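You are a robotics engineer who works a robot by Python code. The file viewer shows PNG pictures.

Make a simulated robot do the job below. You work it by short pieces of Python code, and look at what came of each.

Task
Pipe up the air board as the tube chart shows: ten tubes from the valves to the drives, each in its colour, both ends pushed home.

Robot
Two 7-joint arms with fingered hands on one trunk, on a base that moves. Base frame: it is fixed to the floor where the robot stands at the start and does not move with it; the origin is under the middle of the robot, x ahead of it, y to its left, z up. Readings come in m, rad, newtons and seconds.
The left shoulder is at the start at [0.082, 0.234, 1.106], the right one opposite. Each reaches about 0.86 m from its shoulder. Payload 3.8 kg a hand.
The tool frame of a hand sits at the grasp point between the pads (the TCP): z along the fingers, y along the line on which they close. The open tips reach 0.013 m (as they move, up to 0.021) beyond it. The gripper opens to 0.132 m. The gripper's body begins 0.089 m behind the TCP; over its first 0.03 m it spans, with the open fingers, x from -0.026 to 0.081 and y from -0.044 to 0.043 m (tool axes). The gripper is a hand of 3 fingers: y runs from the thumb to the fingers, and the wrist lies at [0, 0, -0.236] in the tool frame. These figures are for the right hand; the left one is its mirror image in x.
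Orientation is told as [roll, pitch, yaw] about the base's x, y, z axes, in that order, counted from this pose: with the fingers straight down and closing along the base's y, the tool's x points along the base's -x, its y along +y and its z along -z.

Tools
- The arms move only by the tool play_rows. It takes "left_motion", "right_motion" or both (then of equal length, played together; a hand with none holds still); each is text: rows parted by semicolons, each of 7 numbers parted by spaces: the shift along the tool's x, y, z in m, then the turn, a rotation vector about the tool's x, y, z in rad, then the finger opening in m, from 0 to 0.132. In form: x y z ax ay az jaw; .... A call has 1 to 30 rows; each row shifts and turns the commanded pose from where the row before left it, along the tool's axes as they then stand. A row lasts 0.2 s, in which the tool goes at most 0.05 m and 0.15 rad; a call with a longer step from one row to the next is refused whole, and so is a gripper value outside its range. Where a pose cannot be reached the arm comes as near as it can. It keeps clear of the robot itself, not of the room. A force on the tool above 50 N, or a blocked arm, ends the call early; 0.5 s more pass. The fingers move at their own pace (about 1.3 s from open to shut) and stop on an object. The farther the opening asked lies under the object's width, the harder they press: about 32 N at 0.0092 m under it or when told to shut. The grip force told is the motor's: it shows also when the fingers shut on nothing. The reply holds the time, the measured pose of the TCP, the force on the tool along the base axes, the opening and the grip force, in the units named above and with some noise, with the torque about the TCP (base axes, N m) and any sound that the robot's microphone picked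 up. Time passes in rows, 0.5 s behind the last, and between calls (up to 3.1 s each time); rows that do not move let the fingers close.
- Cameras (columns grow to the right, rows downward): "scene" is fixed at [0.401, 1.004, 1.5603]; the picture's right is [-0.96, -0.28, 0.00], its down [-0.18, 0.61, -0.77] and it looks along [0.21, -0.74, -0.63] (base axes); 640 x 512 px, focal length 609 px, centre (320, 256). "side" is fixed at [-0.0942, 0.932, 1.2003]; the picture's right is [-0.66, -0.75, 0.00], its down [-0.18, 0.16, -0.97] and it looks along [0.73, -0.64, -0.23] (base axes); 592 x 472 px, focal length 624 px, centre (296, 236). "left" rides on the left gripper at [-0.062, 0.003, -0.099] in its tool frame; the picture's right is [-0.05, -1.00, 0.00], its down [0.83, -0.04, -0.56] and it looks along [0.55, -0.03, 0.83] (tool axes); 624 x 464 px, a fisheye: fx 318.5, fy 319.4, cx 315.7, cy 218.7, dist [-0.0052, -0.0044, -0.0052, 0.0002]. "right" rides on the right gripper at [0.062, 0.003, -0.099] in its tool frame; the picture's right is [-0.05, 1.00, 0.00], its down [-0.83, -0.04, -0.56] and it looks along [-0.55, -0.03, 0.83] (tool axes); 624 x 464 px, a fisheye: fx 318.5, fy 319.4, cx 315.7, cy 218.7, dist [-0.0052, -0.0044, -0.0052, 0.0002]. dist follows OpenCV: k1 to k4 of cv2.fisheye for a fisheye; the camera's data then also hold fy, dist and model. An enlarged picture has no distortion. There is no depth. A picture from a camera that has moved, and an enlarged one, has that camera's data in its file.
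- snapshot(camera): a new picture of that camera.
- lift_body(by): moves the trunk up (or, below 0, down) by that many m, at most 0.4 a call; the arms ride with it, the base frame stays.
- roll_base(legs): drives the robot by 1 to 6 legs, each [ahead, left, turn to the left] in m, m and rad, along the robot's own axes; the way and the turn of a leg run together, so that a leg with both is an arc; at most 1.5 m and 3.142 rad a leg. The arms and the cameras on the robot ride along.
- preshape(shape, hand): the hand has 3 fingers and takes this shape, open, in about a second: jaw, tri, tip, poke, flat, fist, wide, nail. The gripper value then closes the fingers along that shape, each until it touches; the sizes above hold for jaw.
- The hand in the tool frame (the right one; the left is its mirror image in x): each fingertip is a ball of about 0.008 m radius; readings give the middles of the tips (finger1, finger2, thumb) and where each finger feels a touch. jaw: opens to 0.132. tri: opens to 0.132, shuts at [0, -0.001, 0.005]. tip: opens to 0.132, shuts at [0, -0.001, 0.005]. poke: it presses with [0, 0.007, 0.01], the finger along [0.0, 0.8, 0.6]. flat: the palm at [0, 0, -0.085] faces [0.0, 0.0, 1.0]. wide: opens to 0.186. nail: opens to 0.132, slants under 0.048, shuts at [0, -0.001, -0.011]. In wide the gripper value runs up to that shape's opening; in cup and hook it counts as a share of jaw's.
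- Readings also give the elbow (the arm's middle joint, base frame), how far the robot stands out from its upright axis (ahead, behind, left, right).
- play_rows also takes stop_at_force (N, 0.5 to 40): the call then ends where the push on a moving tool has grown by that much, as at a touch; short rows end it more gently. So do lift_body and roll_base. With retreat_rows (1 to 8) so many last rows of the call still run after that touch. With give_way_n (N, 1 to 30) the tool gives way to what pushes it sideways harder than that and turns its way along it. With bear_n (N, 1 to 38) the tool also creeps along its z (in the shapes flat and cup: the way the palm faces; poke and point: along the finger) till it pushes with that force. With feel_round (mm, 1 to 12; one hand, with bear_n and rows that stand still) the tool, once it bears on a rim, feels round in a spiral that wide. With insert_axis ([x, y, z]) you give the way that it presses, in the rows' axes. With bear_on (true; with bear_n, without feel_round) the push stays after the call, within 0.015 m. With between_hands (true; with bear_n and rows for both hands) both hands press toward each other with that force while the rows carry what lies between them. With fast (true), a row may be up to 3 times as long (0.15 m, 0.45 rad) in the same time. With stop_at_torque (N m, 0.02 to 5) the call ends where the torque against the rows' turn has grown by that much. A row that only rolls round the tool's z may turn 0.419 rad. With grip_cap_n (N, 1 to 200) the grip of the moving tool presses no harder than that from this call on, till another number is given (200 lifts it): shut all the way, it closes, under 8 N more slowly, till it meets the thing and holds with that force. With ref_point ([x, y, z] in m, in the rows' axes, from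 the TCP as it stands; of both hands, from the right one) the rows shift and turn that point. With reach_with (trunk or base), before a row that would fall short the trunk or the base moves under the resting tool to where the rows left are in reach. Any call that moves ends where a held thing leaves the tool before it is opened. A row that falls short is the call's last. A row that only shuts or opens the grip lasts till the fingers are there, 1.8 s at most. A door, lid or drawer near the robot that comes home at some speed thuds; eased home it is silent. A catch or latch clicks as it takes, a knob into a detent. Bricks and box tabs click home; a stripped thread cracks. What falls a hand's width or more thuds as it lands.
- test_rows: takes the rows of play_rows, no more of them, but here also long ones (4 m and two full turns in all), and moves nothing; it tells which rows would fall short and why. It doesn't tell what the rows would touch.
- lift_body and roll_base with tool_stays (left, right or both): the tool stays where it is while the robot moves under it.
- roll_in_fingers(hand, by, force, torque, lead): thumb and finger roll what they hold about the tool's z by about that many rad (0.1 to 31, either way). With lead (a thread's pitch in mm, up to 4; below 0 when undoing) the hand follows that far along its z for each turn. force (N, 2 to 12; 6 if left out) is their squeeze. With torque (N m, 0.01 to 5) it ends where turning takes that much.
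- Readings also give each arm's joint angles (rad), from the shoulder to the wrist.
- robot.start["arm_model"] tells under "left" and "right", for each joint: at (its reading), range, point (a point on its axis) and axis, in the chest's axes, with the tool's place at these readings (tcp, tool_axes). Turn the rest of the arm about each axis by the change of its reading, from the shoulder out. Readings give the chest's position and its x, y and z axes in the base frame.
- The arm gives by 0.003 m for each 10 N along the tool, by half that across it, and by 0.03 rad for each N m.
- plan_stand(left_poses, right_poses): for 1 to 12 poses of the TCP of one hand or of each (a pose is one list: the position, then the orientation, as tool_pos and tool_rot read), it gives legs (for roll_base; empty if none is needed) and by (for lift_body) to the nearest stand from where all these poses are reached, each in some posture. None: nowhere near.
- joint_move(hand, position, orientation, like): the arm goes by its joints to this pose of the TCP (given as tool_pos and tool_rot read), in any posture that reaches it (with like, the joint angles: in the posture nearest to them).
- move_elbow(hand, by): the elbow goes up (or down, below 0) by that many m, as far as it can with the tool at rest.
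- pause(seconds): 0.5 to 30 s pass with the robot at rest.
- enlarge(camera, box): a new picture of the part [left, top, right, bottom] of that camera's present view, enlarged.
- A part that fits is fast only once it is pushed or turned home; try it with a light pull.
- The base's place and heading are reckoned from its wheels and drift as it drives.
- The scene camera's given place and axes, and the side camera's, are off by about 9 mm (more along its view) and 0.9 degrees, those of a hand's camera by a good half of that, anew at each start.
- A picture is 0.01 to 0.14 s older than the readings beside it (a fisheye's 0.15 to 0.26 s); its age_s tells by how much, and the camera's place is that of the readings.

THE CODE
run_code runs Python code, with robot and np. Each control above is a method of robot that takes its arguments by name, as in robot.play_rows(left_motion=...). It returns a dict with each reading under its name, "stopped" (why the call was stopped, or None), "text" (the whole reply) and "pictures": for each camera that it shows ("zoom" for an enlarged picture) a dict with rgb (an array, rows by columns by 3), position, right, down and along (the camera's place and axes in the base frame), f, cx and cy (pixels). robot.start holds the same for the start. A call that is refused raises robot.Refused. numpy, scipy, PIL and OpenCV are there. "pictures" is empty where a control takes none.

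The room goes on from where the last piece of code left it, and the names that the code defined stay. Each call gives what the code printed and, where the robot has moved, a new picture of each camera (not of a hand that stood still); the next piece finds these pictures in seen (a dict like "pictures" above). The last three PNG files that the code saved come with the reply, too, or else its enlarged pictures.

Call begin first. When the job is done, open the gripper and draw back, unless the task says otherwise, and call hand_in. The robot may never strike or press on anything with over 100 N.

Request:
begin()

```text
The code runs in /workdir/runs/start0.
t: 0.0
left_tool_pos: [0.3649, 0.3347, 1.1178]
left_tool_rot: [-0.001, 0.002, -0.001]
left_wrist_force: [1.0, 0.2, 0.3]
left_ft_torque: [0.0, 0.02, 0.01]
left_grip_width: 0.132
left_grasp_force: 0.2
left_shape: jaw
left_fingertips: [[-0.0121, 0.0743, 0.0055], [0.0125, 0.074, 0.0049], [-0.0002, -0.0758, 0.0038]]
left_joint angles: [2.129, 1.751, -0.993, 1.981, -1.0, 2.011, -0.681]
left_elbow: [0.1797, 0.5225, 1.2129]
right_tool_pos: [0.3036, -0.0132, 1.1752]
right_tool_rot: [-0.001, 0.0, -0.001]
right_wrist_force: [0.5, -0.2, -0.6]
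right_ft_torque: [-0.02, 0.03, 0.01]
right_grip_width: 0.1319
right_grasp_force: 0.1
right_shape: jaw
right_fingertips: [[0.0114, 0.0741, 0.0051], [-0.0121, 0.0737, 0.0053], [0.0005, -0.074, 0.0043]]
right_joint angles: [2.403, 0.723, -0.826, 1.791, 2.22, -2.011, 0.307]
right_elbow: [0.3613, -0.2684, 1.2703]
trunk travel left (down, up): [-0.394, 0.088]
robot x, y, heading: [-0.0042, 0.0032, -0.0]
stands out: [0.453, 0.28, 0.592, 0.334]
chest position: [0.0368, -0.0008, 1.0938]
chest axes: [[0.9091, 0.0, -0.4166], [0.0, 1.0, 0.0], [0.4166, 0.0, 0.9091]]
at 0 s; pictures: scene, right, left, side
```

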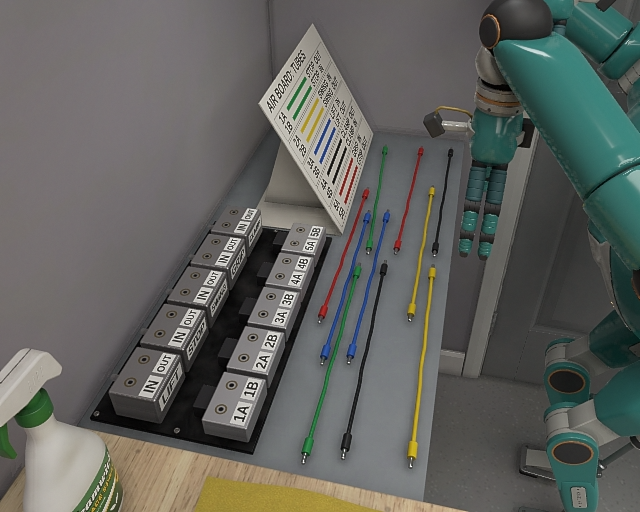

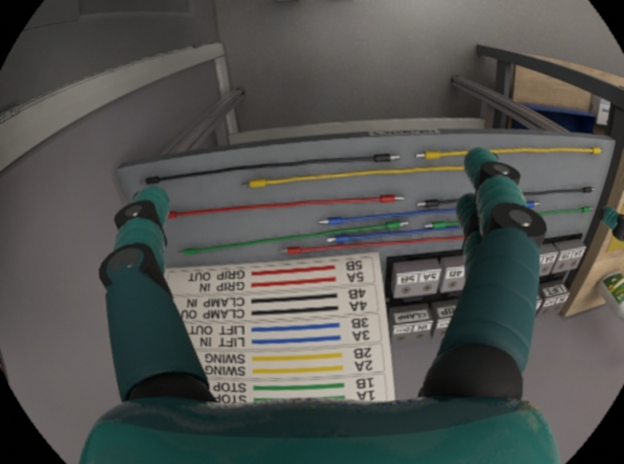

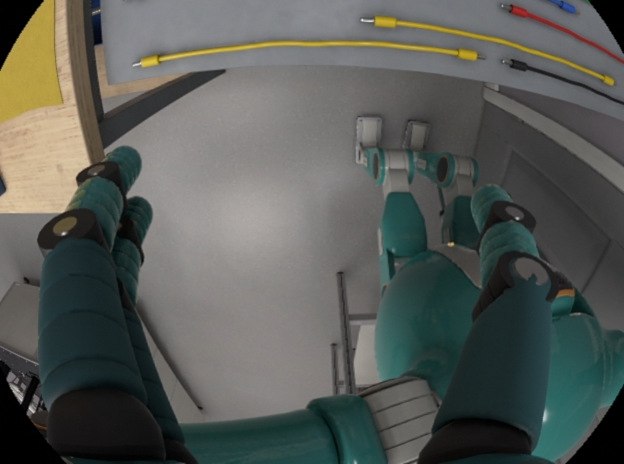

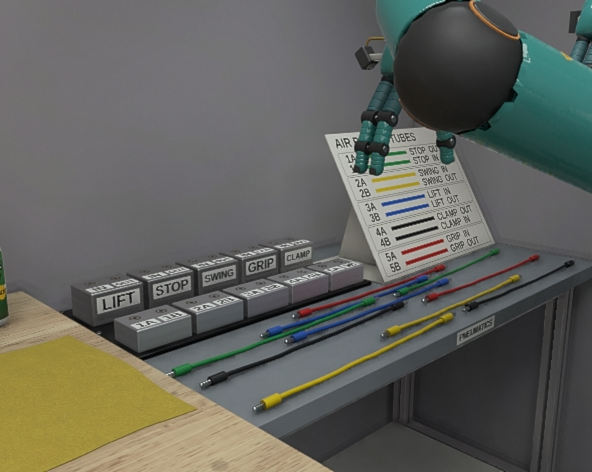

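```python
import numpy as np, cv2, json, time
from PIL import Image
print(robot.start.keys())
print(robot.start['arm_model'])
for k,v in robot.start['pictures'].items():
    print(k,{a:b for a,b in v.items() if a!='rgb'})
Z={}
r=robot.enlarge(camera='side',box=[315,120,505,290]); Z['chart']=r['pictures']['zoom']
r=robot.enlarge(camera='scene',box=[80,190,350,460]); Z['board']=r['pictures']['zoom']
r=robot.enlarge(camera='side',box=[60,220,380,380]); Z['board2']=r['pictures']['zoom']
print({a:b for a,b in Z['chart'].items() if a!='rgb'}, Z['chart']['rgb'].shape)
```

```text
dict_keys(['stopped', 'text', 't', 'left_tool_pos', 'left_tool_rot', 'left_wrist_force', 'left_ft_torque', 'left_grip_width', 'left_grasp_force', 'left_shape', 'left_fingertips', 'left_joint angles', 'left_elbow', 'right_tool_pos', 'right_tool_rot', 'right_wrist_force', 'right_ft_torque', 'right_grip_width', 'right_grasp_force', 'right_shape', 'right_fingertips', 'right_joint angles', 'right_elbow', 'trunk travel left (down, up)', 'robot x, y, heading', 'stands out', 'chest position', 'chest axes', 'pictures', 'arm_model'])
{'left': {'at': [2.13017, 1.75126, -0.99344, 1.98025, -0.99938, 2.00992, -0.68068], 'range': [[-1.15192, 2.96706], [-0.40143, 2.56563], [-2.56563, 2.56563], [0.03491, 2.51327], [-2.86234, 2.86234], [-2.00713, 2.00713], [-3.00197, 3.00197]], 'point': [[0.02, 0.1739, 0.0], [0.0373, 0.2337, 0.0298], [0.0471, 0.3236, 0.0641], [0.0822, 0.5227, 0.1686], [0.1223, 0.4768, 0.2475], [0.1913, 0.3345, 0.3738], [0.2142, 0.3345, 0.3238]], 'axis': [[0.0, -0.9553, -0.2955], [-0.5306, -0.2505, 0.8098], [-0.1011, -0.9298, -0.3539], [0.9039, 0.0628, -0.4231], [-0.341, 0.7028, -0.6243], [0.7061, 0.6299, 0.3235], [-0.4168, 0.0003, 0.909]], 'slides': [False, False, False, False, False, False, False], 'tcp':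 [0.2898, 0.3345, 0.159], 'tool_axes': [[-0.909, -0.0009, -0.4168], [-0.0007, 1.0, -0.0006], [0.4168, -0.0003, -0.909]]}, 'right': {'at': [2.40419, 0.72344, -0.82554, 1.79106, 2.22006, -2.00992, 0.30665], 'range': [[-1.15192, 2.96706], [-0.40143, 2.56563], [-2.56563, 2.56563], [0.03491, 2.51327], [-2.86234, 2.86234], [-2.00713, 2.00713], [-3.00197, 3.00197]], 'point': [[0.02, -0.1739, 0.0], [0.0337, -0.2324, 0.0339], [0.093, -0.2511, 0.108], [0.2225, -0.2698, 0.2942], [0.1978, -0.1878, 0.3453], [0.1116, -0.0132, 0.4005], [0.1345, -0.0132, 0.3505]], 'axis': [[0.0, -0.9553, 0.2955], [0.7402, -0.1987, -0.6424], [0.613, -0.1931, 0.7661], [-0.7313, -0.5055, 0.4578], [-0.4256, 0.8628, 0.2729], [0.8667, 0.3019, 0.3971], [0.4165, 0.0001, -0.9091]], 'slides': [False, False, False, False, False, False, False], 'tcp': [0.2101, -0.0131, 0.1856], 'tool_axes': [[-0.9091, 0.0, -0.4165], [-0.0001, 1.0, 0.0001], [0.4165, 0.0001, -0.9091]]}}
scene {'position': array([0.401 , 1.004 , 1.5603]), 'right': array([-0.9608, -0.2773,  0.    ]), 'down': array([-0.1755,  0.6081, -0.7742]), 'along': array([ 0.2147, -0.7438, -0.633 ]), 'f': 608.8, 'cx': 320.0, 'cy': 256.0, 'age_s': 0.114}
right {'position': array([ 0.2419, -0.0091,  1.2742]), 'right': array([ 0.0531,  0.9986, -0.0021]), 'down': array([ 0.8309, -0.0431,  0.5547]), 'along': array([ 0.5538, -0.0312, -0.832 ]), 'f': 318.5, 'cx': 315.7, 'cy': 218.7, 'fy': 319.4, 'dist': array([-0.0052, -0.0044, -0.0052,  0.0002]), 'model': 'fisheye', 'age_s': 0.23}
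left {'position': array([0.4269, 0.3386, 1.2171]), 'right': array([ 5.290e-02, -9.986e-01,  7.000e-04]), 'down': array([-0.8308, -0.0436,  0.5549]), 'along': array([-0.5541, -0.03  , -0.832 ]), 'f': 318.5, 'cx': 315.7, 'cy': 218.7, 'fy': 319.4, 'dist': array([-0.0052, -0.0044, -0.0052,  0.0002]), 'model': 'fisheye', 'age_s': 0.229}
side {'position': array([-0.0942,  0.932 ,  1.2003]), 'right': array([-0.6633, -0.7484,  0.    ]), 'down': array([-0.1754,  0.1555, -0.9721]), 'along': array([ 0.7275, -0.6448, -0.2344]), 'f': 624.3, 'cx': 296.0, 'cy': 236.0, 'age_s': 0.129}
{'position': array([-0.0942,  0.932 ,  1.2003]), 'right': array([-0.6633, -0.7484,  0.    ]), 'down': array([-0.1754,  0.1555, -0.9721]), 'along': array([ 0.7275, -0.6448, -0.2344]), 'f': 1733.5, 'cx': -20.5, 'cy': 322.1, 'age_s': 0.129} (472, 592, 3)
at 0 s; pictures: 002_zoom.png, 003_zoom.png, 004_zoom.png
```

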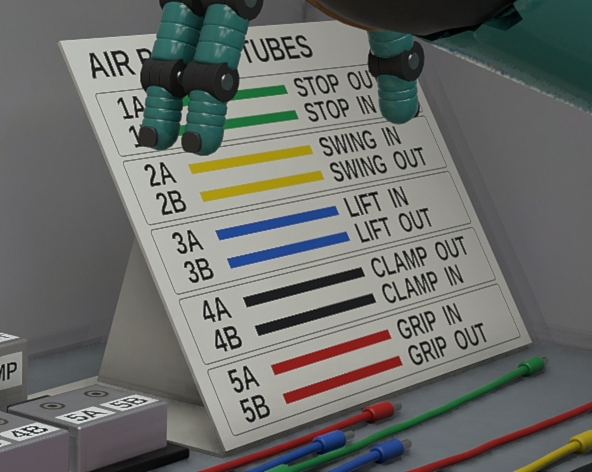

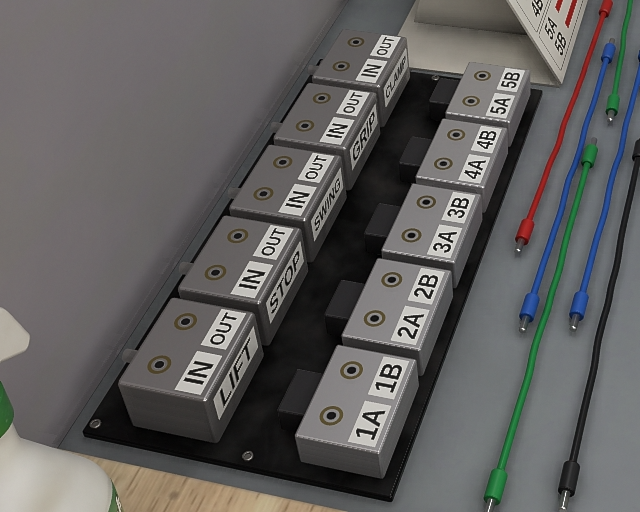

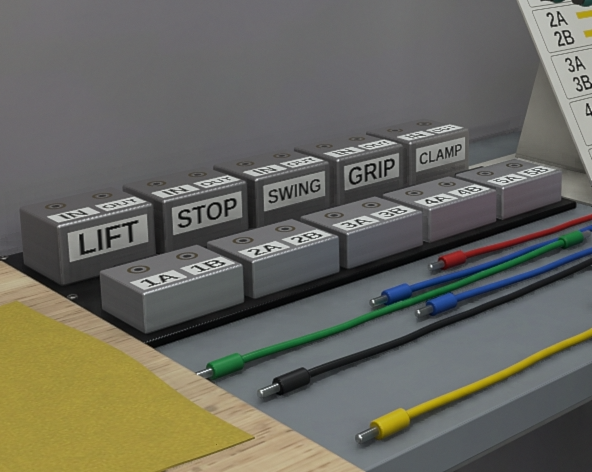

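```python
def ray(P,u,v):
    x=(u-P['cx'])/P['f']; y=(v-P['cy'])/P.get('fy',P['f'])
    if P.get('model')=='fisheye':
        rd=np.hypot(x,y); th=rd; k=P['dist']
        for _ in range(12):
            th=rd/(1+k[0]*th**2+k[1]*th**4+k[2]*th**6+k[3]*th**8)
        s=np.sin(th)/max(rd,1e-12)
        d=np.array([x*s,y*s,np.cos(th)])
    else:
        d=np.array([x,y,1.]); d/=np.linalg.norm(d)
    D=d[0]*P['right']+d[1]*P['down']+d[2]*P['along']
    return np.array(P['position']),D/np.linalg.norm(D)
def proj(P,X):
    X=np.asarray(X,float); d=X-P['position']
    x,y,z=d@P['right'],d@P['down'],d@P['along']
    if P.get('model')=='fisheye':
        r=np.hypot(x,y); th=np.arctan2(r,z); k=P['dist']
        rd=th*(1+k[0]*th**2+k[1]*th**4+k[2]*th**6+k[3]*th**8)
        return np.stack([P['cx']+P['f']*rd*x/r,P['cy']+P['fy']*rd*y/r],-1)
    return np.stack([P['cx']+P['f']*x/z,P['cy']+P.get('fy',P['f'])*y/z],-1)
def tri(rays):
    A=np.zeros((3,3)); b=np.zeros(3)
    for o,d in rays:
        M=np.eye(3)-np.outer(d,d); A+=M; b+=M@o
    X=np.linalg.solve(A,b)
    return X,[float(np.linalg.norm((np.eye(3)-np.outer(d,d))@(X-o))) for o,d in rays]
def onz(P,u,v,z):
    o,d=ray(P,u,v); return o+d*(z-o[2])/d[2]
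np.set_printoptions(precision=4,suppress=True,linewidth=160)
S0=robot.start['pictures']
for n,a,b in [('1A',(331,415),(139,269)),('1B',(351,370),(186,258)),('LIFT IN',(159,364),(55,204)),('LIFT OUT',(185,322),(101,197)),('5A',(474,102),(486,165)),('5B',(482,76),(515,159)),('gr',(495,485),(226,364)),('bk',(569,475),(293,380)),('red',(525,232),(451,260))]:
    print(n,tri([ray(Z['board'],*a),ray(Z['board2'],*b)]))
r=robot.enlarge(camera='scene',box=[290,380,440,490]); Z['e1']=r['pictures']['zoom']
r=robot.enlarge(camera='side',box=[190,350,290,425]); Z['e2']=r['pictures']['zoom']
r=robot.enlarge(camera='scene',box=[300,130,480,380]); Z['e3']=r['pictures']['zoom']
```

```text
1A (array([0.6681, 0.5571, 0.8849]), [0.0009848570156263206, 0.0009848570156263373])
1B (array([0.6707, 0.5153, 0.8829]), [0.00042022224128034937, 0.000420222241280306])
LIFT IN (array([0.7945, 0.5655, 0.9076]), [0.0009284004213463434, 0.0009284004213464817])
LIFT OUT (array([0.798 , 0.5232, 0.9041]), [0.0005193127215873845, 0.0005193127215874469])
5A (array([0.6772, 0.19  , 0.892 ]), [0.005186584142430764, 0.00518658414243083])
5B (array([0.6839, 0.1435, 0.8879]), [0.005309864147804073, 0.0053098641478038925])
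gr (array([0.547 , 0.5575, 0.8506]), [0.001154838565784771, 0.0011548385657846132])
bk (array([0.4992, 0.5348, 0.8493]), [0.0007116371023262346, 0.0007116371023260325])
red (array([0.5961, 0.3058, 0.8489]), [0.002008896920340229, 0.002008896920340335])
at 0 s; pictures: 005_zoom.png, 006_zoom.png, 007_zoom.png
```

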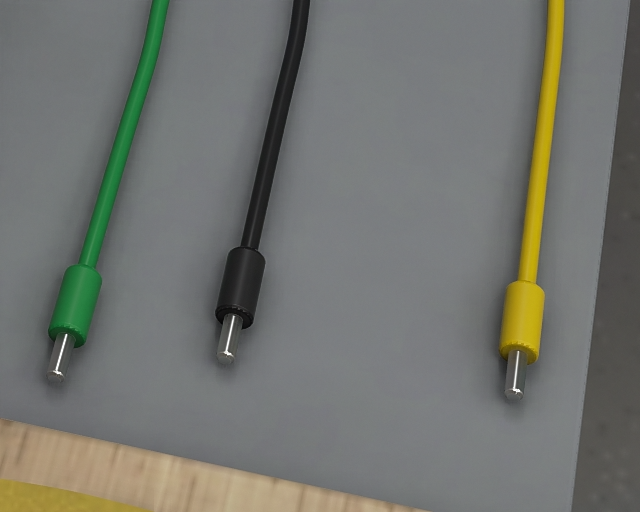

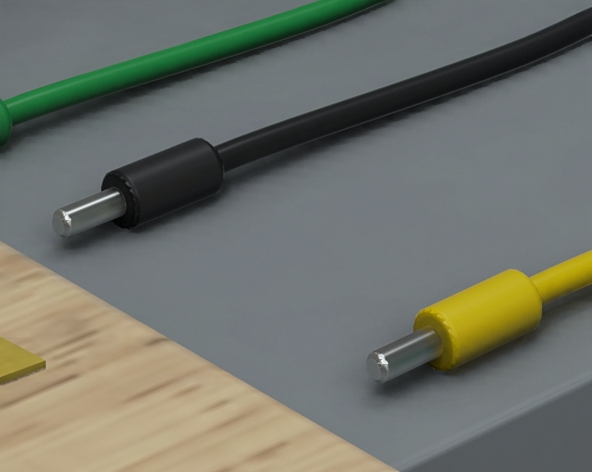

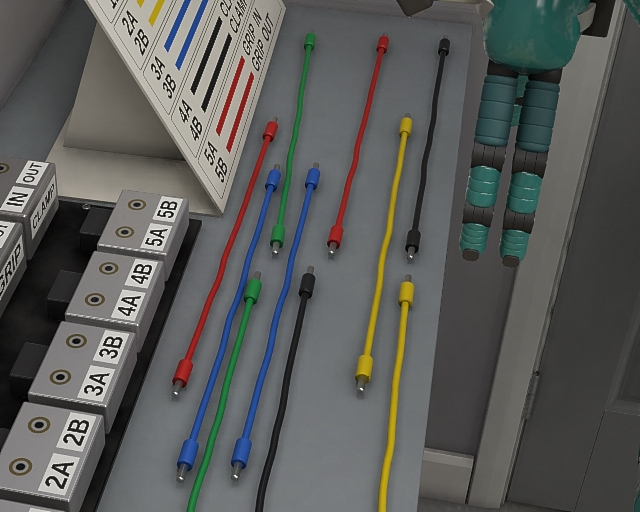

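```python
zt=0.849
P=Z['e3'];Q=Z['e1']
T={'g_a':(onz(Q,75,305,zt),onz(P,253,290,zt)),'k_a':(onz(Q,240,285,zt),onz(P,307,285,zt)),'y_a':(onz(Q,522,320,zt),onz(P,406,294,zt)),
'r_a':(onz(P,183,372,zt),onz(P,270,130,zt)),'b_a':(onz(P,187,452,zt),onz(P,273,180,zt)),'b_b':(onz(P,240,452,zt),onz(P,312,179,zt)),
'y_b':(onz(P,365,368,zt),onz(P,405,126,zt)),'g_b':(onz(P,278,236,zt),onz(P,310,42,zt)),'r_b':(onz(P,334,236,zt),onz(P,383,44,zt)),'k_b':(onz(P,413,240,zt),onz(P,443,46,zt))}
for k,(a,b) in T.items(): print(k,a,b,round(np.linalg.norm(a-b),3))
print('sleeve w',np.linalg.norm(onz(Q,503,320,zt)-onz(Q,542,322,zt)),'len',np.linalg.norm(onz(Q,525,285,zt)-onz(Q,519,352,zt)),'pin',np.linalg.norm(onz(Q,513,393,zt)-onz(Q,519,352,zt)),np.linalg.norm(onz(Q,506,370,zt)-onz(Q,526,371,zt)))
B=Z['board']
V={'1A':(331,415),'1B':(351,370),'2A':(374,318),'2B':(391,280),'3A':(411,235),'3B':(426,202),'4A':(443,163),'4B':(456,134),'5A':(471,101),'5B':(482,76)}
D={'LIFT_IN':(159,364),'LIFT_OUT':(185,322),'STOP_IN':(215,272),'STOP_OUT':(237,236),'SWING_IN':(263,194),'SWING_OUT':(282,162),'GRIP_IN':(305,126),'GRIP_OUT':(321,98),'CLAMP_IN':(341,66),'CLAMP_OUT':(356,42)}
for k,v in V.items(): print(k,onz(B,*v,0.884))
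for k,v in D.items(): print(k,onz(B,*v,0.905))
sc=S0['scene']
for n,p in [('table fl',(424,500)),('table fr',(462,142)),('chart bl',(343,233)),('chart br',(374,130)),('board fl',(253,453)),('board fr',(334,236)),('board bl',(90,420))]: print(n,onz(sc,*p,0.843))
print('chart top l',tri([ray(sc,258,104),ray(S0['side'],323,135)]))
print('wood',tri([ray(sc,208,478),ray(S0['side'],193,411)]))
```

```text
g_a [0.5468 0.5588 0.849 ] [0.5659 0.1921 0.849 ] 0.367
k_a [0.499  0.5375 0.849 ] [0.5219 0.1724 0.849 ] 0.366
y_a [0.4115 0.5253 0.849 ] [0.4366 0.1604 0.849 ] 0.366
r_a [0.5968 0.307  0.849 ] [ 0.6076 -0.0588  0.849 ] 0.366
b_a [0.5703 0.389  0.849 ] [0.5852 0.0266 0.849 ] 0.363
b_b [0.5318 0.3779 0.849 ] [0.549  0.0144 0.849 ] 0.364
y_b [0.4558 0.2615 0.849 ] [ 0.4749 -0.1048  0.849 ] 0.367
g_b [0.5614 0.1115 0.849 ] [ 0.6039 -0.2491  0.849 ] 0.363
r_b [0.5118 0.0972 0.849 ] [ 0.523  -0.2677  0.849 ] 0.365
k_b [0.4411 0.083  0.849 ] [ 0.4567 -0.2821  0.849 ] 0.365
sleeve w 0.012074558983553611 len 0.02418871788130458 pin 0.014426331450989606 0.00609151403708611
1A [0.6685 0.5577 0.884 ]
1B [0.6703 0.5166 0.884 ]
2A [0.6726 0.4651 0.884 ]
2B [0.6743 0.4244 0.884 ]
3A [0.6766 0.3723 0.884 ]
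3B [0.6781 0.3312 0.884 ]
4A [0.6807 0.2792 0.884 ]
4B [0.6824 0.2376 0.884 ]
5A [0.6844 0.1871 0.884 ]
5B [0.6862 0.1465 0.884 ]
LIFT_IN [0.796  0.5649 0.905 ]
LIFT_OUT [0.7975 0.5244 0.905 ]
STOP_IN [0.8001 0.4724 0.905 ]
STOP_OUT [0.8018 0.4317 0.905 ]
SWING_IN [0.8037 0.3806 0.905 ]
SWING_OUT [0.806 0.339 0.905]
GRIP_IN [0.8073 0.2883 0.905 ]
GRIP_OUT [0.81   0.2466 0.905 ]
CLAMP_IN [0.8118 0.1953 0.905 ]
CLAMP_OUT [0.8132 0.1543 0.905 ]
table fl [0.386  0.5877 0.843 ]
table fr [ 0.4355 -0.3517  0.843 ]
chart bl [0.6208 0.0806 0.843 ]
chart br [ 0.6526 -0.3528  0.843 ]
board fl [0.615  0.5847 0.843 ]
board fr [0.6352 0.0947 0.843 ]
board bl [0.8531 0.5989 0.843 ]
chart top l (array([0.7694, 0.1015, 1.1063]), [0.0035996117358426728, 0.003599611735842544])
wood (array([0.7073, 0.4983, 0.6779]), [0.048617388336736074, 0.04861738833673622])
at 0 s; pictures: none, as the robot has not moved
```

```python
ims=[]
for sh in ['tip','tri','nail','jaw']:
    r=robot.preshape(shape=sh,hand='left')
    print(sh,'open',r['left_fingertips'],r['left_grip_width'])
    for w in [0.04,0.012]:
        r=robot.play_rows(left_motion=f'0 0 0 0 0 0 {w}')
        print('  ',w,r['left_fingertips'],r['left_grip_width'],r['left_grasp_force'])
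    a=robot.enlarge(camera='side',box=[330,30,500,200])['pictures']['zoom']['rgb']
    b=robot.enlarge(camera='scene',box=[400,100,590,270])['pictures']['zoom']['rgb']
    c=r['pictures']['left']['rgb']
    ims.append(np.hstack([cv2.resize(a,(592,472)),cv2.resize(b,(590,472)),cv2.resize(c,(624,472))]))
for i in range(3): Image.fromarray(ims[i]).save(f'sh{i}.png')
print(r['text'])
```

```text
tip open [[-0.0121, 0.0743, 0.0055], [0.0125, 0.074, 0.0049], [-0.0002, -0.0758, 0.0038]] 0.132
   0.04 [[-0.0122, 0.0269, 0.0049], [0.012, 0.0268, 0.0052], [-0.0003, -0.0287, 0.0046]] 0.0398 0.2
   0.012 [[-0.012, 0.0116, 0.0039], [0.0118, 0.0126, 0.0047], [-0.0007, -0.0123, 0.003]] 0.0117 0.0
Traceback (most recent call last):
  File "code4", line 11, in <module>
    c=r['pictures']['left']['rgb']
      ~~~~~~~~~~~~~^^^^^^^^
KeyError: 'left'
at 4 s; pictures: scene, left, side, 011_zoom.png, 012_zoom.png
```

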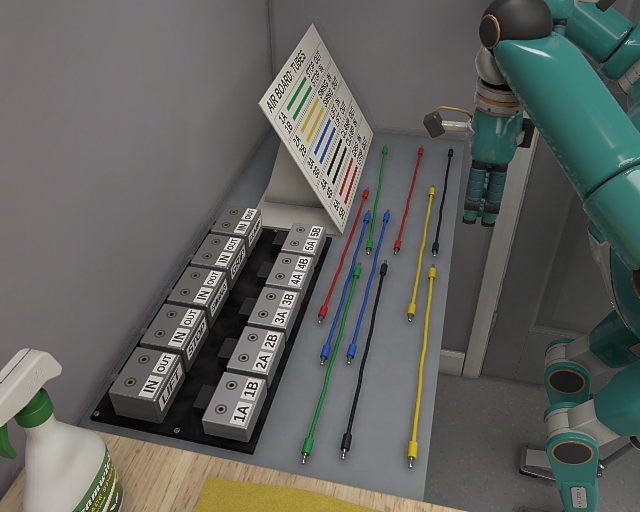

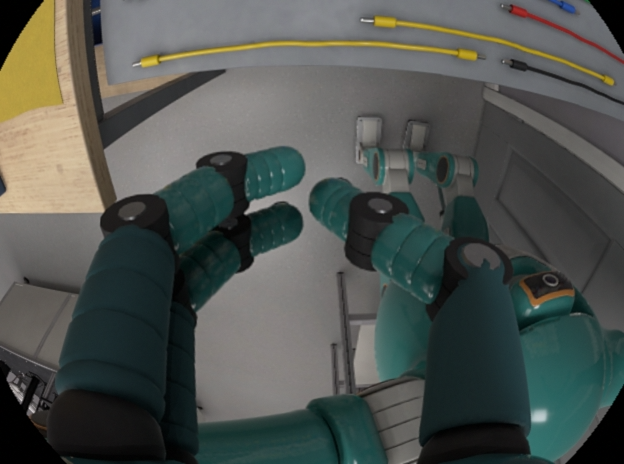

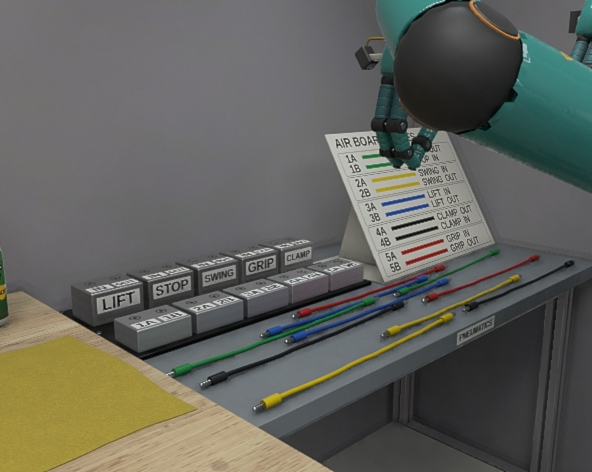

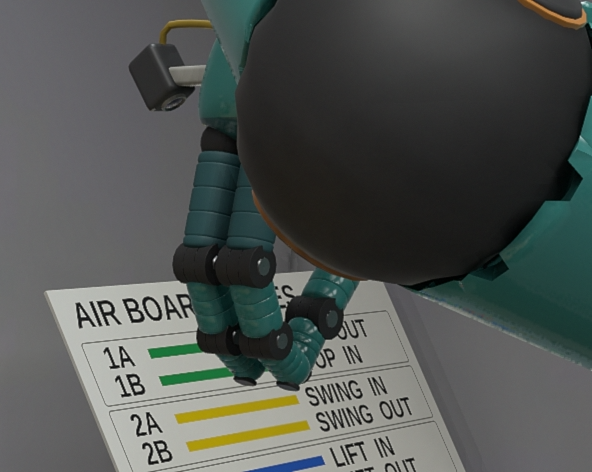

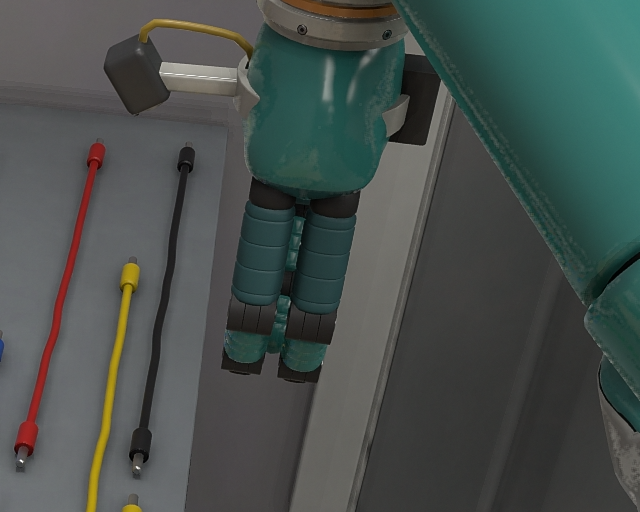

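```python
ims=[]
for sh in ['tri','nail','jaw']:
    r=robot.preshape(shape=sh,hand='left')
    print(sh,'open',r['left_fingertips'],r['left_grip_width'])
    for w in [0.04,0.024,0.012]:
        r=robot.play_rows(left_motion=f'0 0 0 0 0 0 {w}')
        print('  ',w,r['left_fingertips'],r['left_grip_width'],r['left_grasp_force'])
    a=robot.enlarge(camera='side',box=[330,80,470,190])['pictures']['zoom']['rgb']
    c=robot.snapshot(camera='left')['pictures']['left']['rgb']
    ims.append(np.hstack([cv2.resize(a,(592,464)),c]))
for i in range(3): Image.fromarray(ims[i]).save(f'sh{i}.png')
print(r['text'], r['pictures'].keys())
```

```text
tri open [[-0.0122, 0.0732, 0.0055], [0.0119, 0.0729, 0.0058], [-0.0002, -0.0734, 0.0053]] 0.1254
   0.04 [[-0.012, 0.0271, 0.0055], [0.0115, 0.0265, 0.0053], [0.0, -0.0288, 0.0039]] 0.0395 0.1
   0.024 [[-0.0117, 0.0169, 0.0042], [0.0114, 0.017, 0.0042], [0.0005, -0.0155, 0.0013]] 0.0225 0.1
   0.012 [[-0.0124, 0.0137, 0.0051], [0.0123, 0.014, 0.0048], [-0.0001, -0.014, 0.0049]] 0.0127 0.0
nail open [[-0.0119, 0.0734, 0.0058], [0.0122, 0.0725, 0.0062], [-0.0001, -0.0743, 0.0046]] 0.1318
   0.04 [[-0.0124, 0.0273, -0.0114], [0.0115, 0.0269, -0.0113], [0.0003, -0.0291, -0.0118]] 0.0395 0.0
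   0.024 [[-0.0119, 0.0179, -0.0118], [0.0117, 0.0187, -0.012], [0.0005, -0.02, -0.013]] 0.0229 0.0
   0.012 [[-0.0122, 0.0118, -0.0107], [0.0116, 0.0113, -0.0107], [0.0, -0.0146, -0.0119]] 0.0105 0.1
jaw open [[-0.0123, 0.0727, 0.0053], [0.0117, 0.0729, 0.0065], [0.0008, -0.0727, 0.0048]] 0.1269
   0.04 [[-0.0124, 0.0248, 0.0052], [0.0124, 0.0252, 0.0051], [-0.0001, -0.0278, 0.0042]] 0.0379 0.1
   0.024 [[-0.0123, 0.0193, 0.005], [0.0122, 0.0187, 0.005], [-0.0004, -0.0199, 0.0041]] 0.0251 0.1
   0.012 [[-0.0124, 0.0084, 0.0027], [0.0119, 0.0088, 0.0036], [-0.0007, -0.0085, 0.001]] 0.0111 0.2
t: 20.5
left_tool_pos: [0.3649, 0.3347, 1.1178]
left_tool_rot: [-0.001, 0.002, 0.001]
left_wrist_force: [-0.1, -1.3, -0.5]
left_mean force: [-0.04, 0.34, 0.13]
left_ft_torque: [0.02, 0.01, 0.01]
left_grip_width: 0.0111
left_grasp_force: 0.2
left_shape: jaw
left_fingertips: [[-0.0124, 0.0084, 0.0027], [0.0119, 0.0088, 0.0036], [-0.0007, -0.0085, 0.001]]
left_joint angles: [2.129, 1.751, -0.993, 1.981, -1.0, 2.011, -0.681]
left_elbow: [0.1797, 0.5225, 1.2129]
right_tool_pos: [0.3036, -0.0132, 1.1752]
right_tool_rot: [-0.001, 0.0, -0.001]
right_wrist_force: [-0.5, -0.1, -0.3]
right_mean force: [-0.04, 0.28, -0.05]
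right_ft_torque: [-0.01, 0.02, -0.06]
right_grip_width: 0.1319
right_grasp_force: 0.0
right_shape: jaw
right_fingertips: [[0.0114, 0.0741, 0.0051], [-0.0121, 0.0737, 0.0053], [0.0005, -0.074, 0.0043]]
right_joint angles: [2.403, 0.723, -0.826, 1.791, 2.22, -2.011, 0.307]
right_elbow: [0.3613, -0.2684, 1.2703]
left joints allow a turn about the tool's z of: [2.269, -3.665]
trunk travel left (down, up): [-0.394, 0.088]
robot x, y, heading: [-0.0042, 0.0032, -0.0]
stands out: [0.453, 0.28, 0.592, 0.334]
chest position: [0.0368, -0.0008, 1.0938]
chest axes: [[0.9091, 0.0, -0.4166], [0.0, 1.0, 0.0], [0.4166, 0.0, 0.9091]] dict_keys([])
at 21 s; pictures: scene, side, sh0.png, sh1.png, sh2.png
```

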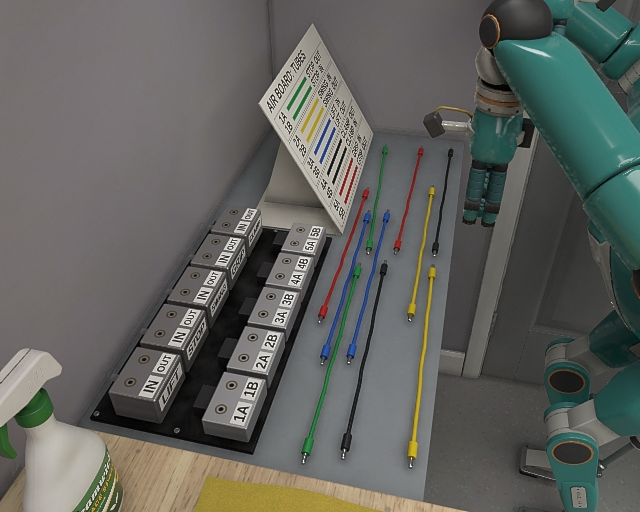

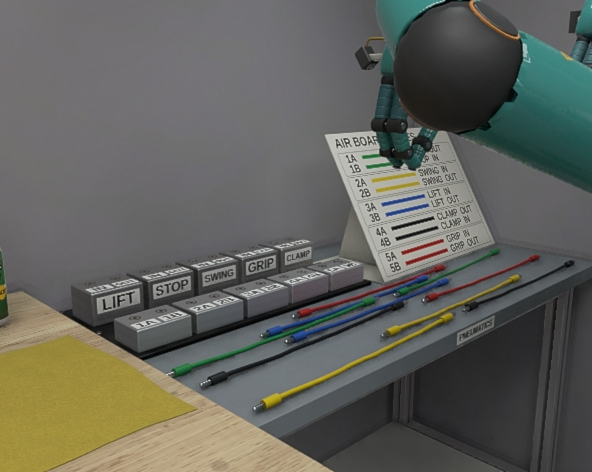

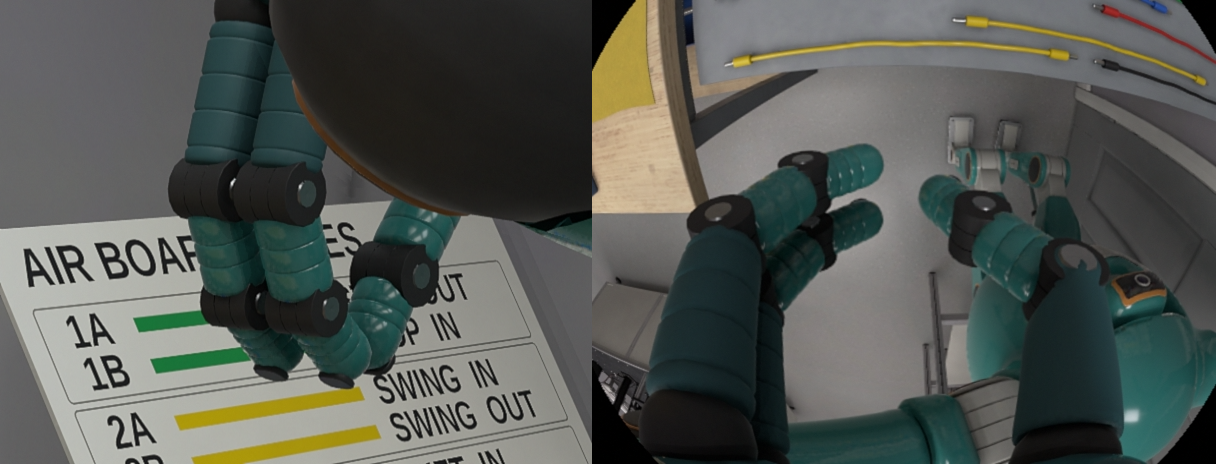

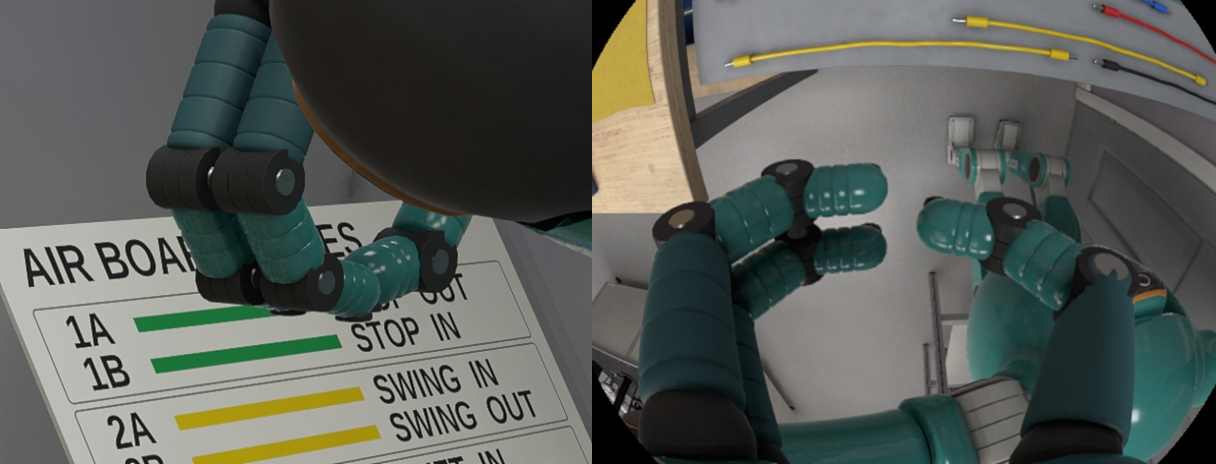

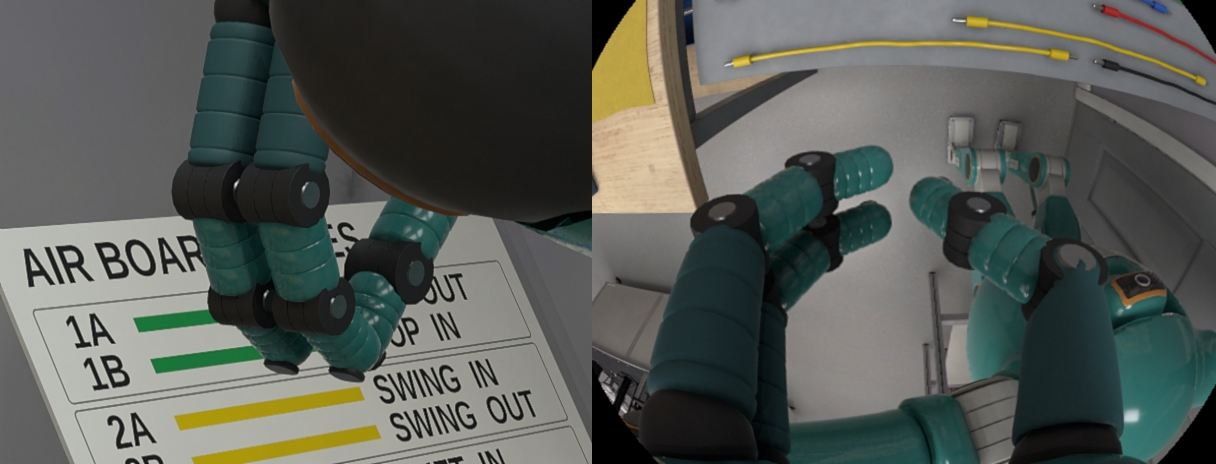

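```python
from scipy.spatial.transform import Rotation as Rot
from scipy.optimize import least_squares
R0=np.diag([-1.,1,-1])
def rpy2R(r): return Rot.from_euler('xyz',r).as_matrix()@R0
def R2rpy(R): return Rot.from_matrix(R@R0.T).as_euler('xyz')
def rv(v): return Rot.from_rotvec(v).as_matrix()
def lg(R): return Rot.from_matrix(R).as_rotvec()
def unit(v): v=np.asarray(v,float); return v/np.linalg.norm(v)
AM=robot.start['arm_model']
ST=dict(r)
def upd(r):
    for k,v in r.items():
        if k not in('pictures',): ST[k]=v
    return r
def pose(h,r=None):
    r=r or ST
    return np.array(r[h+'_tool_pos']),rpy2R(r[h+'_tool_rot'])
def chest(r=None):
    r=r or ST
    A=np.array(r['chest axes']).T
    u,s,vt=np.linalg.svd(A)
    return np.array(r['chest position']),u@vt
def skew(a): return np.array([[0,-a[2],a[1]],[a[2],0,-a[0]],[-a[1],a[0],0]])
AMc={}
for h in AM:
    m=AM[h]; ax=[unit(a) for a in m['axis']]
    u,s,vt=np.linalg.svd(np.array(m['tool_axes']).T)
    AMc[h]=dict(at=np.array(m['at']),lo=np.array(m['range'])[:,0],hi=np.array(m['range'])[:,1],pt=np.array(m['point']),ax=np.array(ax),K=[skew(a) for a in ax],K2=[skew(a)@skew(a) for a in ax],tcp=np.array(m['tcp']),R=u@vt)
def fk(h,q,ch=None):
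    m=AMc[h]; t,R=ch or chest(); pts=[];axs=[]
    for i in range(7):
        p=R@m['pt'][i]+t; pts.append(p); axs.append(R@m['ax'][i])
        d=q[i]-m['at'][i]
        Ri=np.eye(3)+np.sin(d)*m['K'][i]+(1-np.cos(d))*m['K2'][i]
        R=R@Ri; t=p-R@m['pt'][i]
    return R@m['tcp']+t,R@m['R'],np.array(pts),np.array(axs)
def ik(h,p,R,q0,ch=None,it=80,marg=0.05):
    m=AMc[h]; ch=ch or chest(); q=np.clip(np.array(q0,float),m['lo']+marg,m['hi']-marg)
    for k in range(it):
        t,Rq,pts,axs=fk(h,q,ch)
        e=np.r_[p-t,0.25*lg(R@Rq.T)]
        if np.linalg.norm(e)<2e-4: return q,True
        J=np.vstack([np.cross(axs,t-pts).T,0.25*axs.T])
        free=np.ones(7,bool)
        for _ in range(3):
            Jf=J*free
            dq=Jf.T@np.linalg.solve(Jf@Jf.T+1e-4*np.eye(6),e)
            bad=((q+dq<m['lo']+marg)&(q<=m['lo']+marg+1e-6))|((q+dq>m['hi']-marg)&(q>=m['hi']-marg-1e-6))
            if not bad.any(): break
            free&=~bad
        s=np.abs(dq).max()
        if s>0.4: dq*=0.4/s
        q=np.clip(q+dq,m['lo']+marg,m['hi']-marg)
    return q,False
rng=np.random.default_rng(0)
def iks(h,p,R,ch=None,n=20):
    m=AMc[h]; out=[]
    for i in range(n):
        q,ok=ik(h,p,R,rng.uniform(m['lo'],m['hi']),ch,it=50)
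        if ok: out.append(q)
    return out
for h in ['left','right']:
    t,R,pts,axs=fk(h,ST[h+'_joint angles']); print(t,ST[h+'_tool_pos'],R2rpy(R)); print(pts)
# pinch geometry
def pinchR(h,p,up,a,cam_front=True,roll=np.radians(25)):
    """p: pin direction; up: unit vector perp. to p on whose side the hand stands; a: angle tool z - pin"""
    p=unit(p); up=unit(up-p*(up@p))
    z=p*np.cos(a)-up*np.sin(a); n=p*np.sin(a)+up*np.cos(a)
    cs=1 if h=='right' else -1
    s=cs if cam_front else -cs      # sign of x of the free finger
    nt=np.array([s*np.cos(roll),np.sin(roll),0]); zt_=np.array([0,0,1.])
    A=np.array([nt,np.cross(zt_,nt),zt_]).T; Bm=np.array([n,np.cross(z,n),z]).T
    return Bm@A.T, s
up=np.array([0,0,1.])
c0=chest()
def rep(h,p,R,ch):
    S=iks(h,np.array(p),R,ch,n=12); m=AMc[h]
    if not S: return 'none'
    mg=[np.minimum(q-m['lo'],m['hi']-q).min() for q in S]
    q=S[int(np.argmax(mg))]
    return f'n={len(S)} marg={max(mg):.2f} q={np.round(q,2)} elbow={np.round(fk(h,q,ch)[2][3],2)}'
t0=time.time()
for b in [(0.08,0.2)]:
    ch=(c0[0]+np.array([b[0],b[1],0]),c0[1])
    for cf in [True,False]:
        print('base',b,'cam front',cf)
        for h,pp,d in [('left',(0.44,0.16,0.85),(0,-1,0)),('left',(0.6,-0.25,0.85),(0,-1,0)),('right',(0.41,0.53,0.85),(0,1,0)),('right',(0.55,0.56,0.85),(0,1,0)),('right',(0.44,0.08,0.85),(0,1,0))]:
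            R,s=pinchR(h,np.array(d,float),up,np.radians(45),cf); print(' pick',h,pp,rep(h,pp,R,ch))
        for h in ['left','right']:
          for pp in [(0.813,0.154,0.93),(0.796,0.565,0.93),(0.668,0.558,0.91),(0.686,0.147,0.91)]:
            for u in [(-1,0,0),(0,1,0) if h=='left' else (0,-1,0)]:
                R,s=pinchR(h,-up,np.array(u,float),np.radians(45),cf); print(' ins',h,pp,u,rep(h,pp,R,ch))
print(time.time()-t0)
```

```text
[0.3663 0.3339 1.1173] [0.3649, 0.3347, 1.1178] [0.0015 0.0008 0.0002]
[[0.055  0.1731 1.0855]
 [0.0831 0.2329 1.1053]
 [0.1064 0.3228 1.1324]
 [0.1819 0.5219 1.2128]
 [0.2512 0.4759 1.2677]
 [0.3665 0.3335 1.3536]
 [0.3665 0.3336 1.2986]]
[ 0.3053 -0.0141  1.1745] [0.3036, -0.0132, 1.1752] [-0.0016  0.0011 -0.0005]
[[ 0.055  -0.1747  1.0855]
 [ 0.0816 -0.2332  1.1106]
 [ 0.1664 -0.2519  1.1531]
 [ 0.3618 -0.2705  1.2682]
 [ 0.3608 -0.1885  1.3249]
 [ 0.3055 -0.0138  1.4109]
 [ 0.3055 -0.0139  1.3559]]
base (0.08, 0.2) cam front True
 pick left (0.44, 0.16, 0.85) n=5 marg=0.23 q=[ 1.13  0.81 -0.76  2.28 -1.89  1.16 -2.13] elbow=[0.38 0.6  0.92]
 pick left (0.6, -0.25, 0.85) none
 pick right (0.41, 0.53, 0.85) none
 pick right (0.55, 0.56, 0.85) n=7 marg=0.42 q=[ 2.07  0.02 -1.59  0.91  2.08 -0.58  0.66] elbow=[0.45 0.12 1.09]
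 pick right (0.44, 0.08, 0.85) n=7 marg=0.11 q=[ 0.62  0.48  0.14  2.32  1.39 -1.9   0.5 ] elbow=[ 0.25 -0.17  0.8 ]
 ins left (0.813, 0.154, 0.93) (-1, 0, 0) n=5 marg=0.58 q=[ 1.74  0.28 -0.79  1.1   0.42 -1.43 -1.03] elbow=[0.47 0.39 1.02]
 ins left (0.813, 0.154, 0.93) (0, 1, 0) none
 ins left (0.796, 0.565, 0.93) (-1, 0, 0) n=9 marg=0.97 q=[ 1.48  1.35 -0.95  1.55  1.09 -0.94 -1.32] elbow=[0.36 0.69 1.09]
 ins left (0.796, 0.565, 0.93) (0, 1, 0) none
 ins left (0.668, 0.558, 0.91) (-1, 0, 0) n=7 marg=0.45 q=[ 0.78  1.4  -0.23  2.06 -2.23  1.17  1.96] elbow=[0.27 0.74 1.03]
 ins left (0.668, 0.558, 0.91) (0, 1, 0) n=7 marg=0.39 q=[ 1.6   1.33 -1.22  0.91  2.46 -1.54  2.61] elbow=[0.37 0.68 1.1 ]
 ins left (0.686, 0.147, 0.91) (-1, 0, 0) n=1 marg=0.52 q=[ 1.98  0.55 -1.4   1.68  0.8  -1.49 -0.37] elbow=[0.49 0.44 1.11]
 ins left (0.686, 0.147, 0.91) (0, 1, 0) n=5 marg=0.85 q=[ 2.08  0.79 -1.71  1.25 -0.56  0.79  0.02] elbow=[0.47 0.51 1.15]
 ins right (0.813, 0.154, 0.93) (-1, 0, 0) n=6 marg=0.17 q=[ 1.47 -0.23  0.33  1.35  2.67  1.47  1.24] elbow=[0.4  0.11 0.93]
 ins right (0.813, 0.154, 0.93) (0, -1, 0) none
 ins right (0.796, 0.565, 0.93) (-1, 0, 0) none
 ins right (0.796, 0.565, 0.93) (0, -1, 0) none
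 ins right (0.668, 0.558, 0.91) (-1, 0, 0) none
 ins right (0.668, 0.558, 0.91) (0, -1, 0) none
 ins right (0.686, 0.147, 0.91) (-1, 0, 0) n=4 marg=0.58 q=[ 2.31  0.83 -1.9   1.94  0.93 -1.13 -0.13] elbow=[ 0.46 -0.11  1.22]
 ins right (0.686, 0.147, 0.91) (0, -1, 0) n=5 marg=0.82 q=[ 1.6   0.92 -0.93  1.33 -1.16  1.19  0.19] elbow=[ 0.44 -0.19  1.05]
base (0.08, 0.2) cam front False
 pick left (0.44, 0.16, 0.85) n=3 marg=0.24 q=[ 0.98  0.63 -0.56  2.27  1.19 -1.39 -1.35] elbow=[0.35 0.57 0.86]
 pick left (0.6, -0.25, 0.85) none
 pick right (0.41, 0.53, 0.85) n=6 marg=0.47 q=[ 2.49  0.07 -1.98  1.59  0.88 -0.12  0.16] elbow=[0.42 0.13 1.21]
 pick right (0.55, 0.56, 0.85) n=8 marg=0.42 q=[ 2.05  0.02 -1.56  0.91 -1.12  0.6   1.55] elbow=[0.45 0.12 1.08]
 pick right (0.44, 0.08, 0.85) n=7 marg=0.19 q=[ 0.61  0.55  0.1   2.32 -1.72  1.82  1.38] elbow=[ 0.25 -0.19  0.81]
 ins left (0.813, 0.154, 0.93) (-1, 0, 0) n=4 marg=0.20 q=[ 2.43  0.34 -2.21  1.11  1.53 -0.74 -2.8 ] elbow=[0.46 0.35 1.22]
 ins left (0.813, 0.154, 0.93) (0, 1, 0) none
 ins left (0.796, 0.565, 0.93) (-1, 0, 0) n=6 marg=0.54 q=[ 1.17  1.07 -0.32  1.53  0.85 -1.25  2.46] elbow=[0.37 0.67 0.99]
 ins left (0.796, 0.565, 0.93) (0, 1, 0) none
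 ins left (0.668, 0.558, 0.91) (-1, 0, 0) n=10 marg=0.43 q=[ 1.05  1.63 -0.66  2.08 -2.19  0.95 -0.12] elbow=[0.27 0.74 1.11]
 ins left (0.668, 0.558, 0.91) (0, 1, 0) n=6 marg=0.30 q=[ 1.42  1.25 -0.77  0.9  -0.96  1.65 -2.7 ] elbow=[0.37 0.68 1.07]
 ins left (0.686, 0.147, 0.91) (-1, 0, 0) n=8 marg=0.60 q=[ 2.09  0.56 -1.54  1.68 -2.26  1.4   0.59] elbow=[0.48 0.44 1.14]
 ins left (0.686, 0.147, 0.91) (0, 1, 0) n=8 marg=0.89 q=[ 1.69  0.71 -0.99  1.25 -1.27  1.12 -1.94] elbow=[0.47 0.52 1.05]
 ins right (0.813, 0.154, 0.93) (-1, 0, 0) n=9 marg=0.43 q=[ 2.4   0.62 -2.14  1.36 -1.85  0.75  0.4 ] elbow=[ 0.46 -0.04  1.23]
 ins right (0.813, 0.154, 0.93) (0, -1, 0) none
 ins right (0.796, 0.565, 0.93) (-1, 0, 0) none
 ins right (0.796, 0.565, 0.93) (0, -1, 0) none
 ins right (0.668, 0.558, 0.91) (-1, 0, 0) none
 ins right (0.668, 0.558, 0.91) (0, -1, 0) none
 ins right (0.686, 0.147, 0.91) (-1, 0, 0) n=3 marg=0.15 q=[ 1.14  0.04 -0.24  1.91 -0.18 -1.85  2.46] elbow=[0.37 0.01 0.85]
 ins right (0.686, 0.147, 0.91) (0, -1, 0) n=7 marg=0.74 q=[ 1.53  0.87 -0.79  1.33  1.88 -1.27  1.09] elbow=[ 0.44 -0.18  1.03]
22.028963804244995
at 21 s; pictures: none, as the robot has not moved
```

```python
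L0=S0['left']; sd=S0['side']
print('yellow cloth corner',tri([ray(sd,193,411),ray(L0,64,103)]))
print('cloth corner2',tri([ray(sc,208,478),ray(sd,32,333)]))
for z in [0.85,0.9,0.95]:
    print(z,'wood corner',onz(L0,112,212,z),onz(L0,66,0,z),'scene edge',onz(sc,98,432,z),onz(sc,460,508,z),'side',onz(sd,325,470,z),onz(sd,20,291,z))
print('bottle',tri([ray(sc,85,490),ray(sd,0,300)]))
print('wall-table',onz(sc,78,420,0.843),onz(sc,271,125,0.843))
import shutil; print(shutil.which('gcc'),shutil.which('cc'))
import os; print(os.cpu_count(), os.listdir('.'))
try:
    import numba; print('numba')
except Exception as e: print(e)
a=robot.enlarge(camera='scene',box=[0,300,260,512])
```

```text
yellow cloth corner (array([0.3715, 0.6488, 0.8999]), [0.0007842280890468864, 0.0007842280890469146])
cloth corner2 (array([0.6287, 0.6931, 0.9221]), [0.01570793557140792, 0.015707935571407823])
0.85 wood corner [0.1782 0.6498 0.85  ] [0.5137 0.676  0.85  ] scene edge [0.8274 0.617  0.85  ] [0.3422 0.5899 0.85  ] side [0.2749 0.5685 0.85  ] [1.0061 0.6034 0.85  ]
0.9 wood corner [0.2121 0.6074 0.9   ] [0.5019 0.6301 0.9   ] scene edge [0.7974 0.6442 0.9   ] [0.3464 0.6191 0.9   ] side [0.2222 0.6204 0.9   ] [0.8491 0.6503 0.9   ]
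0.95 wood corner [0.2459 0.565  0.95  ] [0.49   0.5841 0.95  ] scene edge [0.7673 0.6714 0.95  ] [0.3505 0.6482 0.95  ] side [0.1696 0.6723 0.95  ] [0.692  0.6972 0.95  ]
bottle (array([0.7584, 0.7145, 0.9191]), [0.010960800319460865, 0.010960800319460928])
wall-table [0.8692 0.6036 0.843 ] [ 0.9082 -0.3068  0.843 ]
None None
2 ['now.json', '.link', '.new', '.mark', 'sh1.png', '.shown', 'printed.txt', 'pics', 'sh0.png', 'sh2.png']
No module named 'numba'
at 21 s; pictures: 033_zoom.png
```

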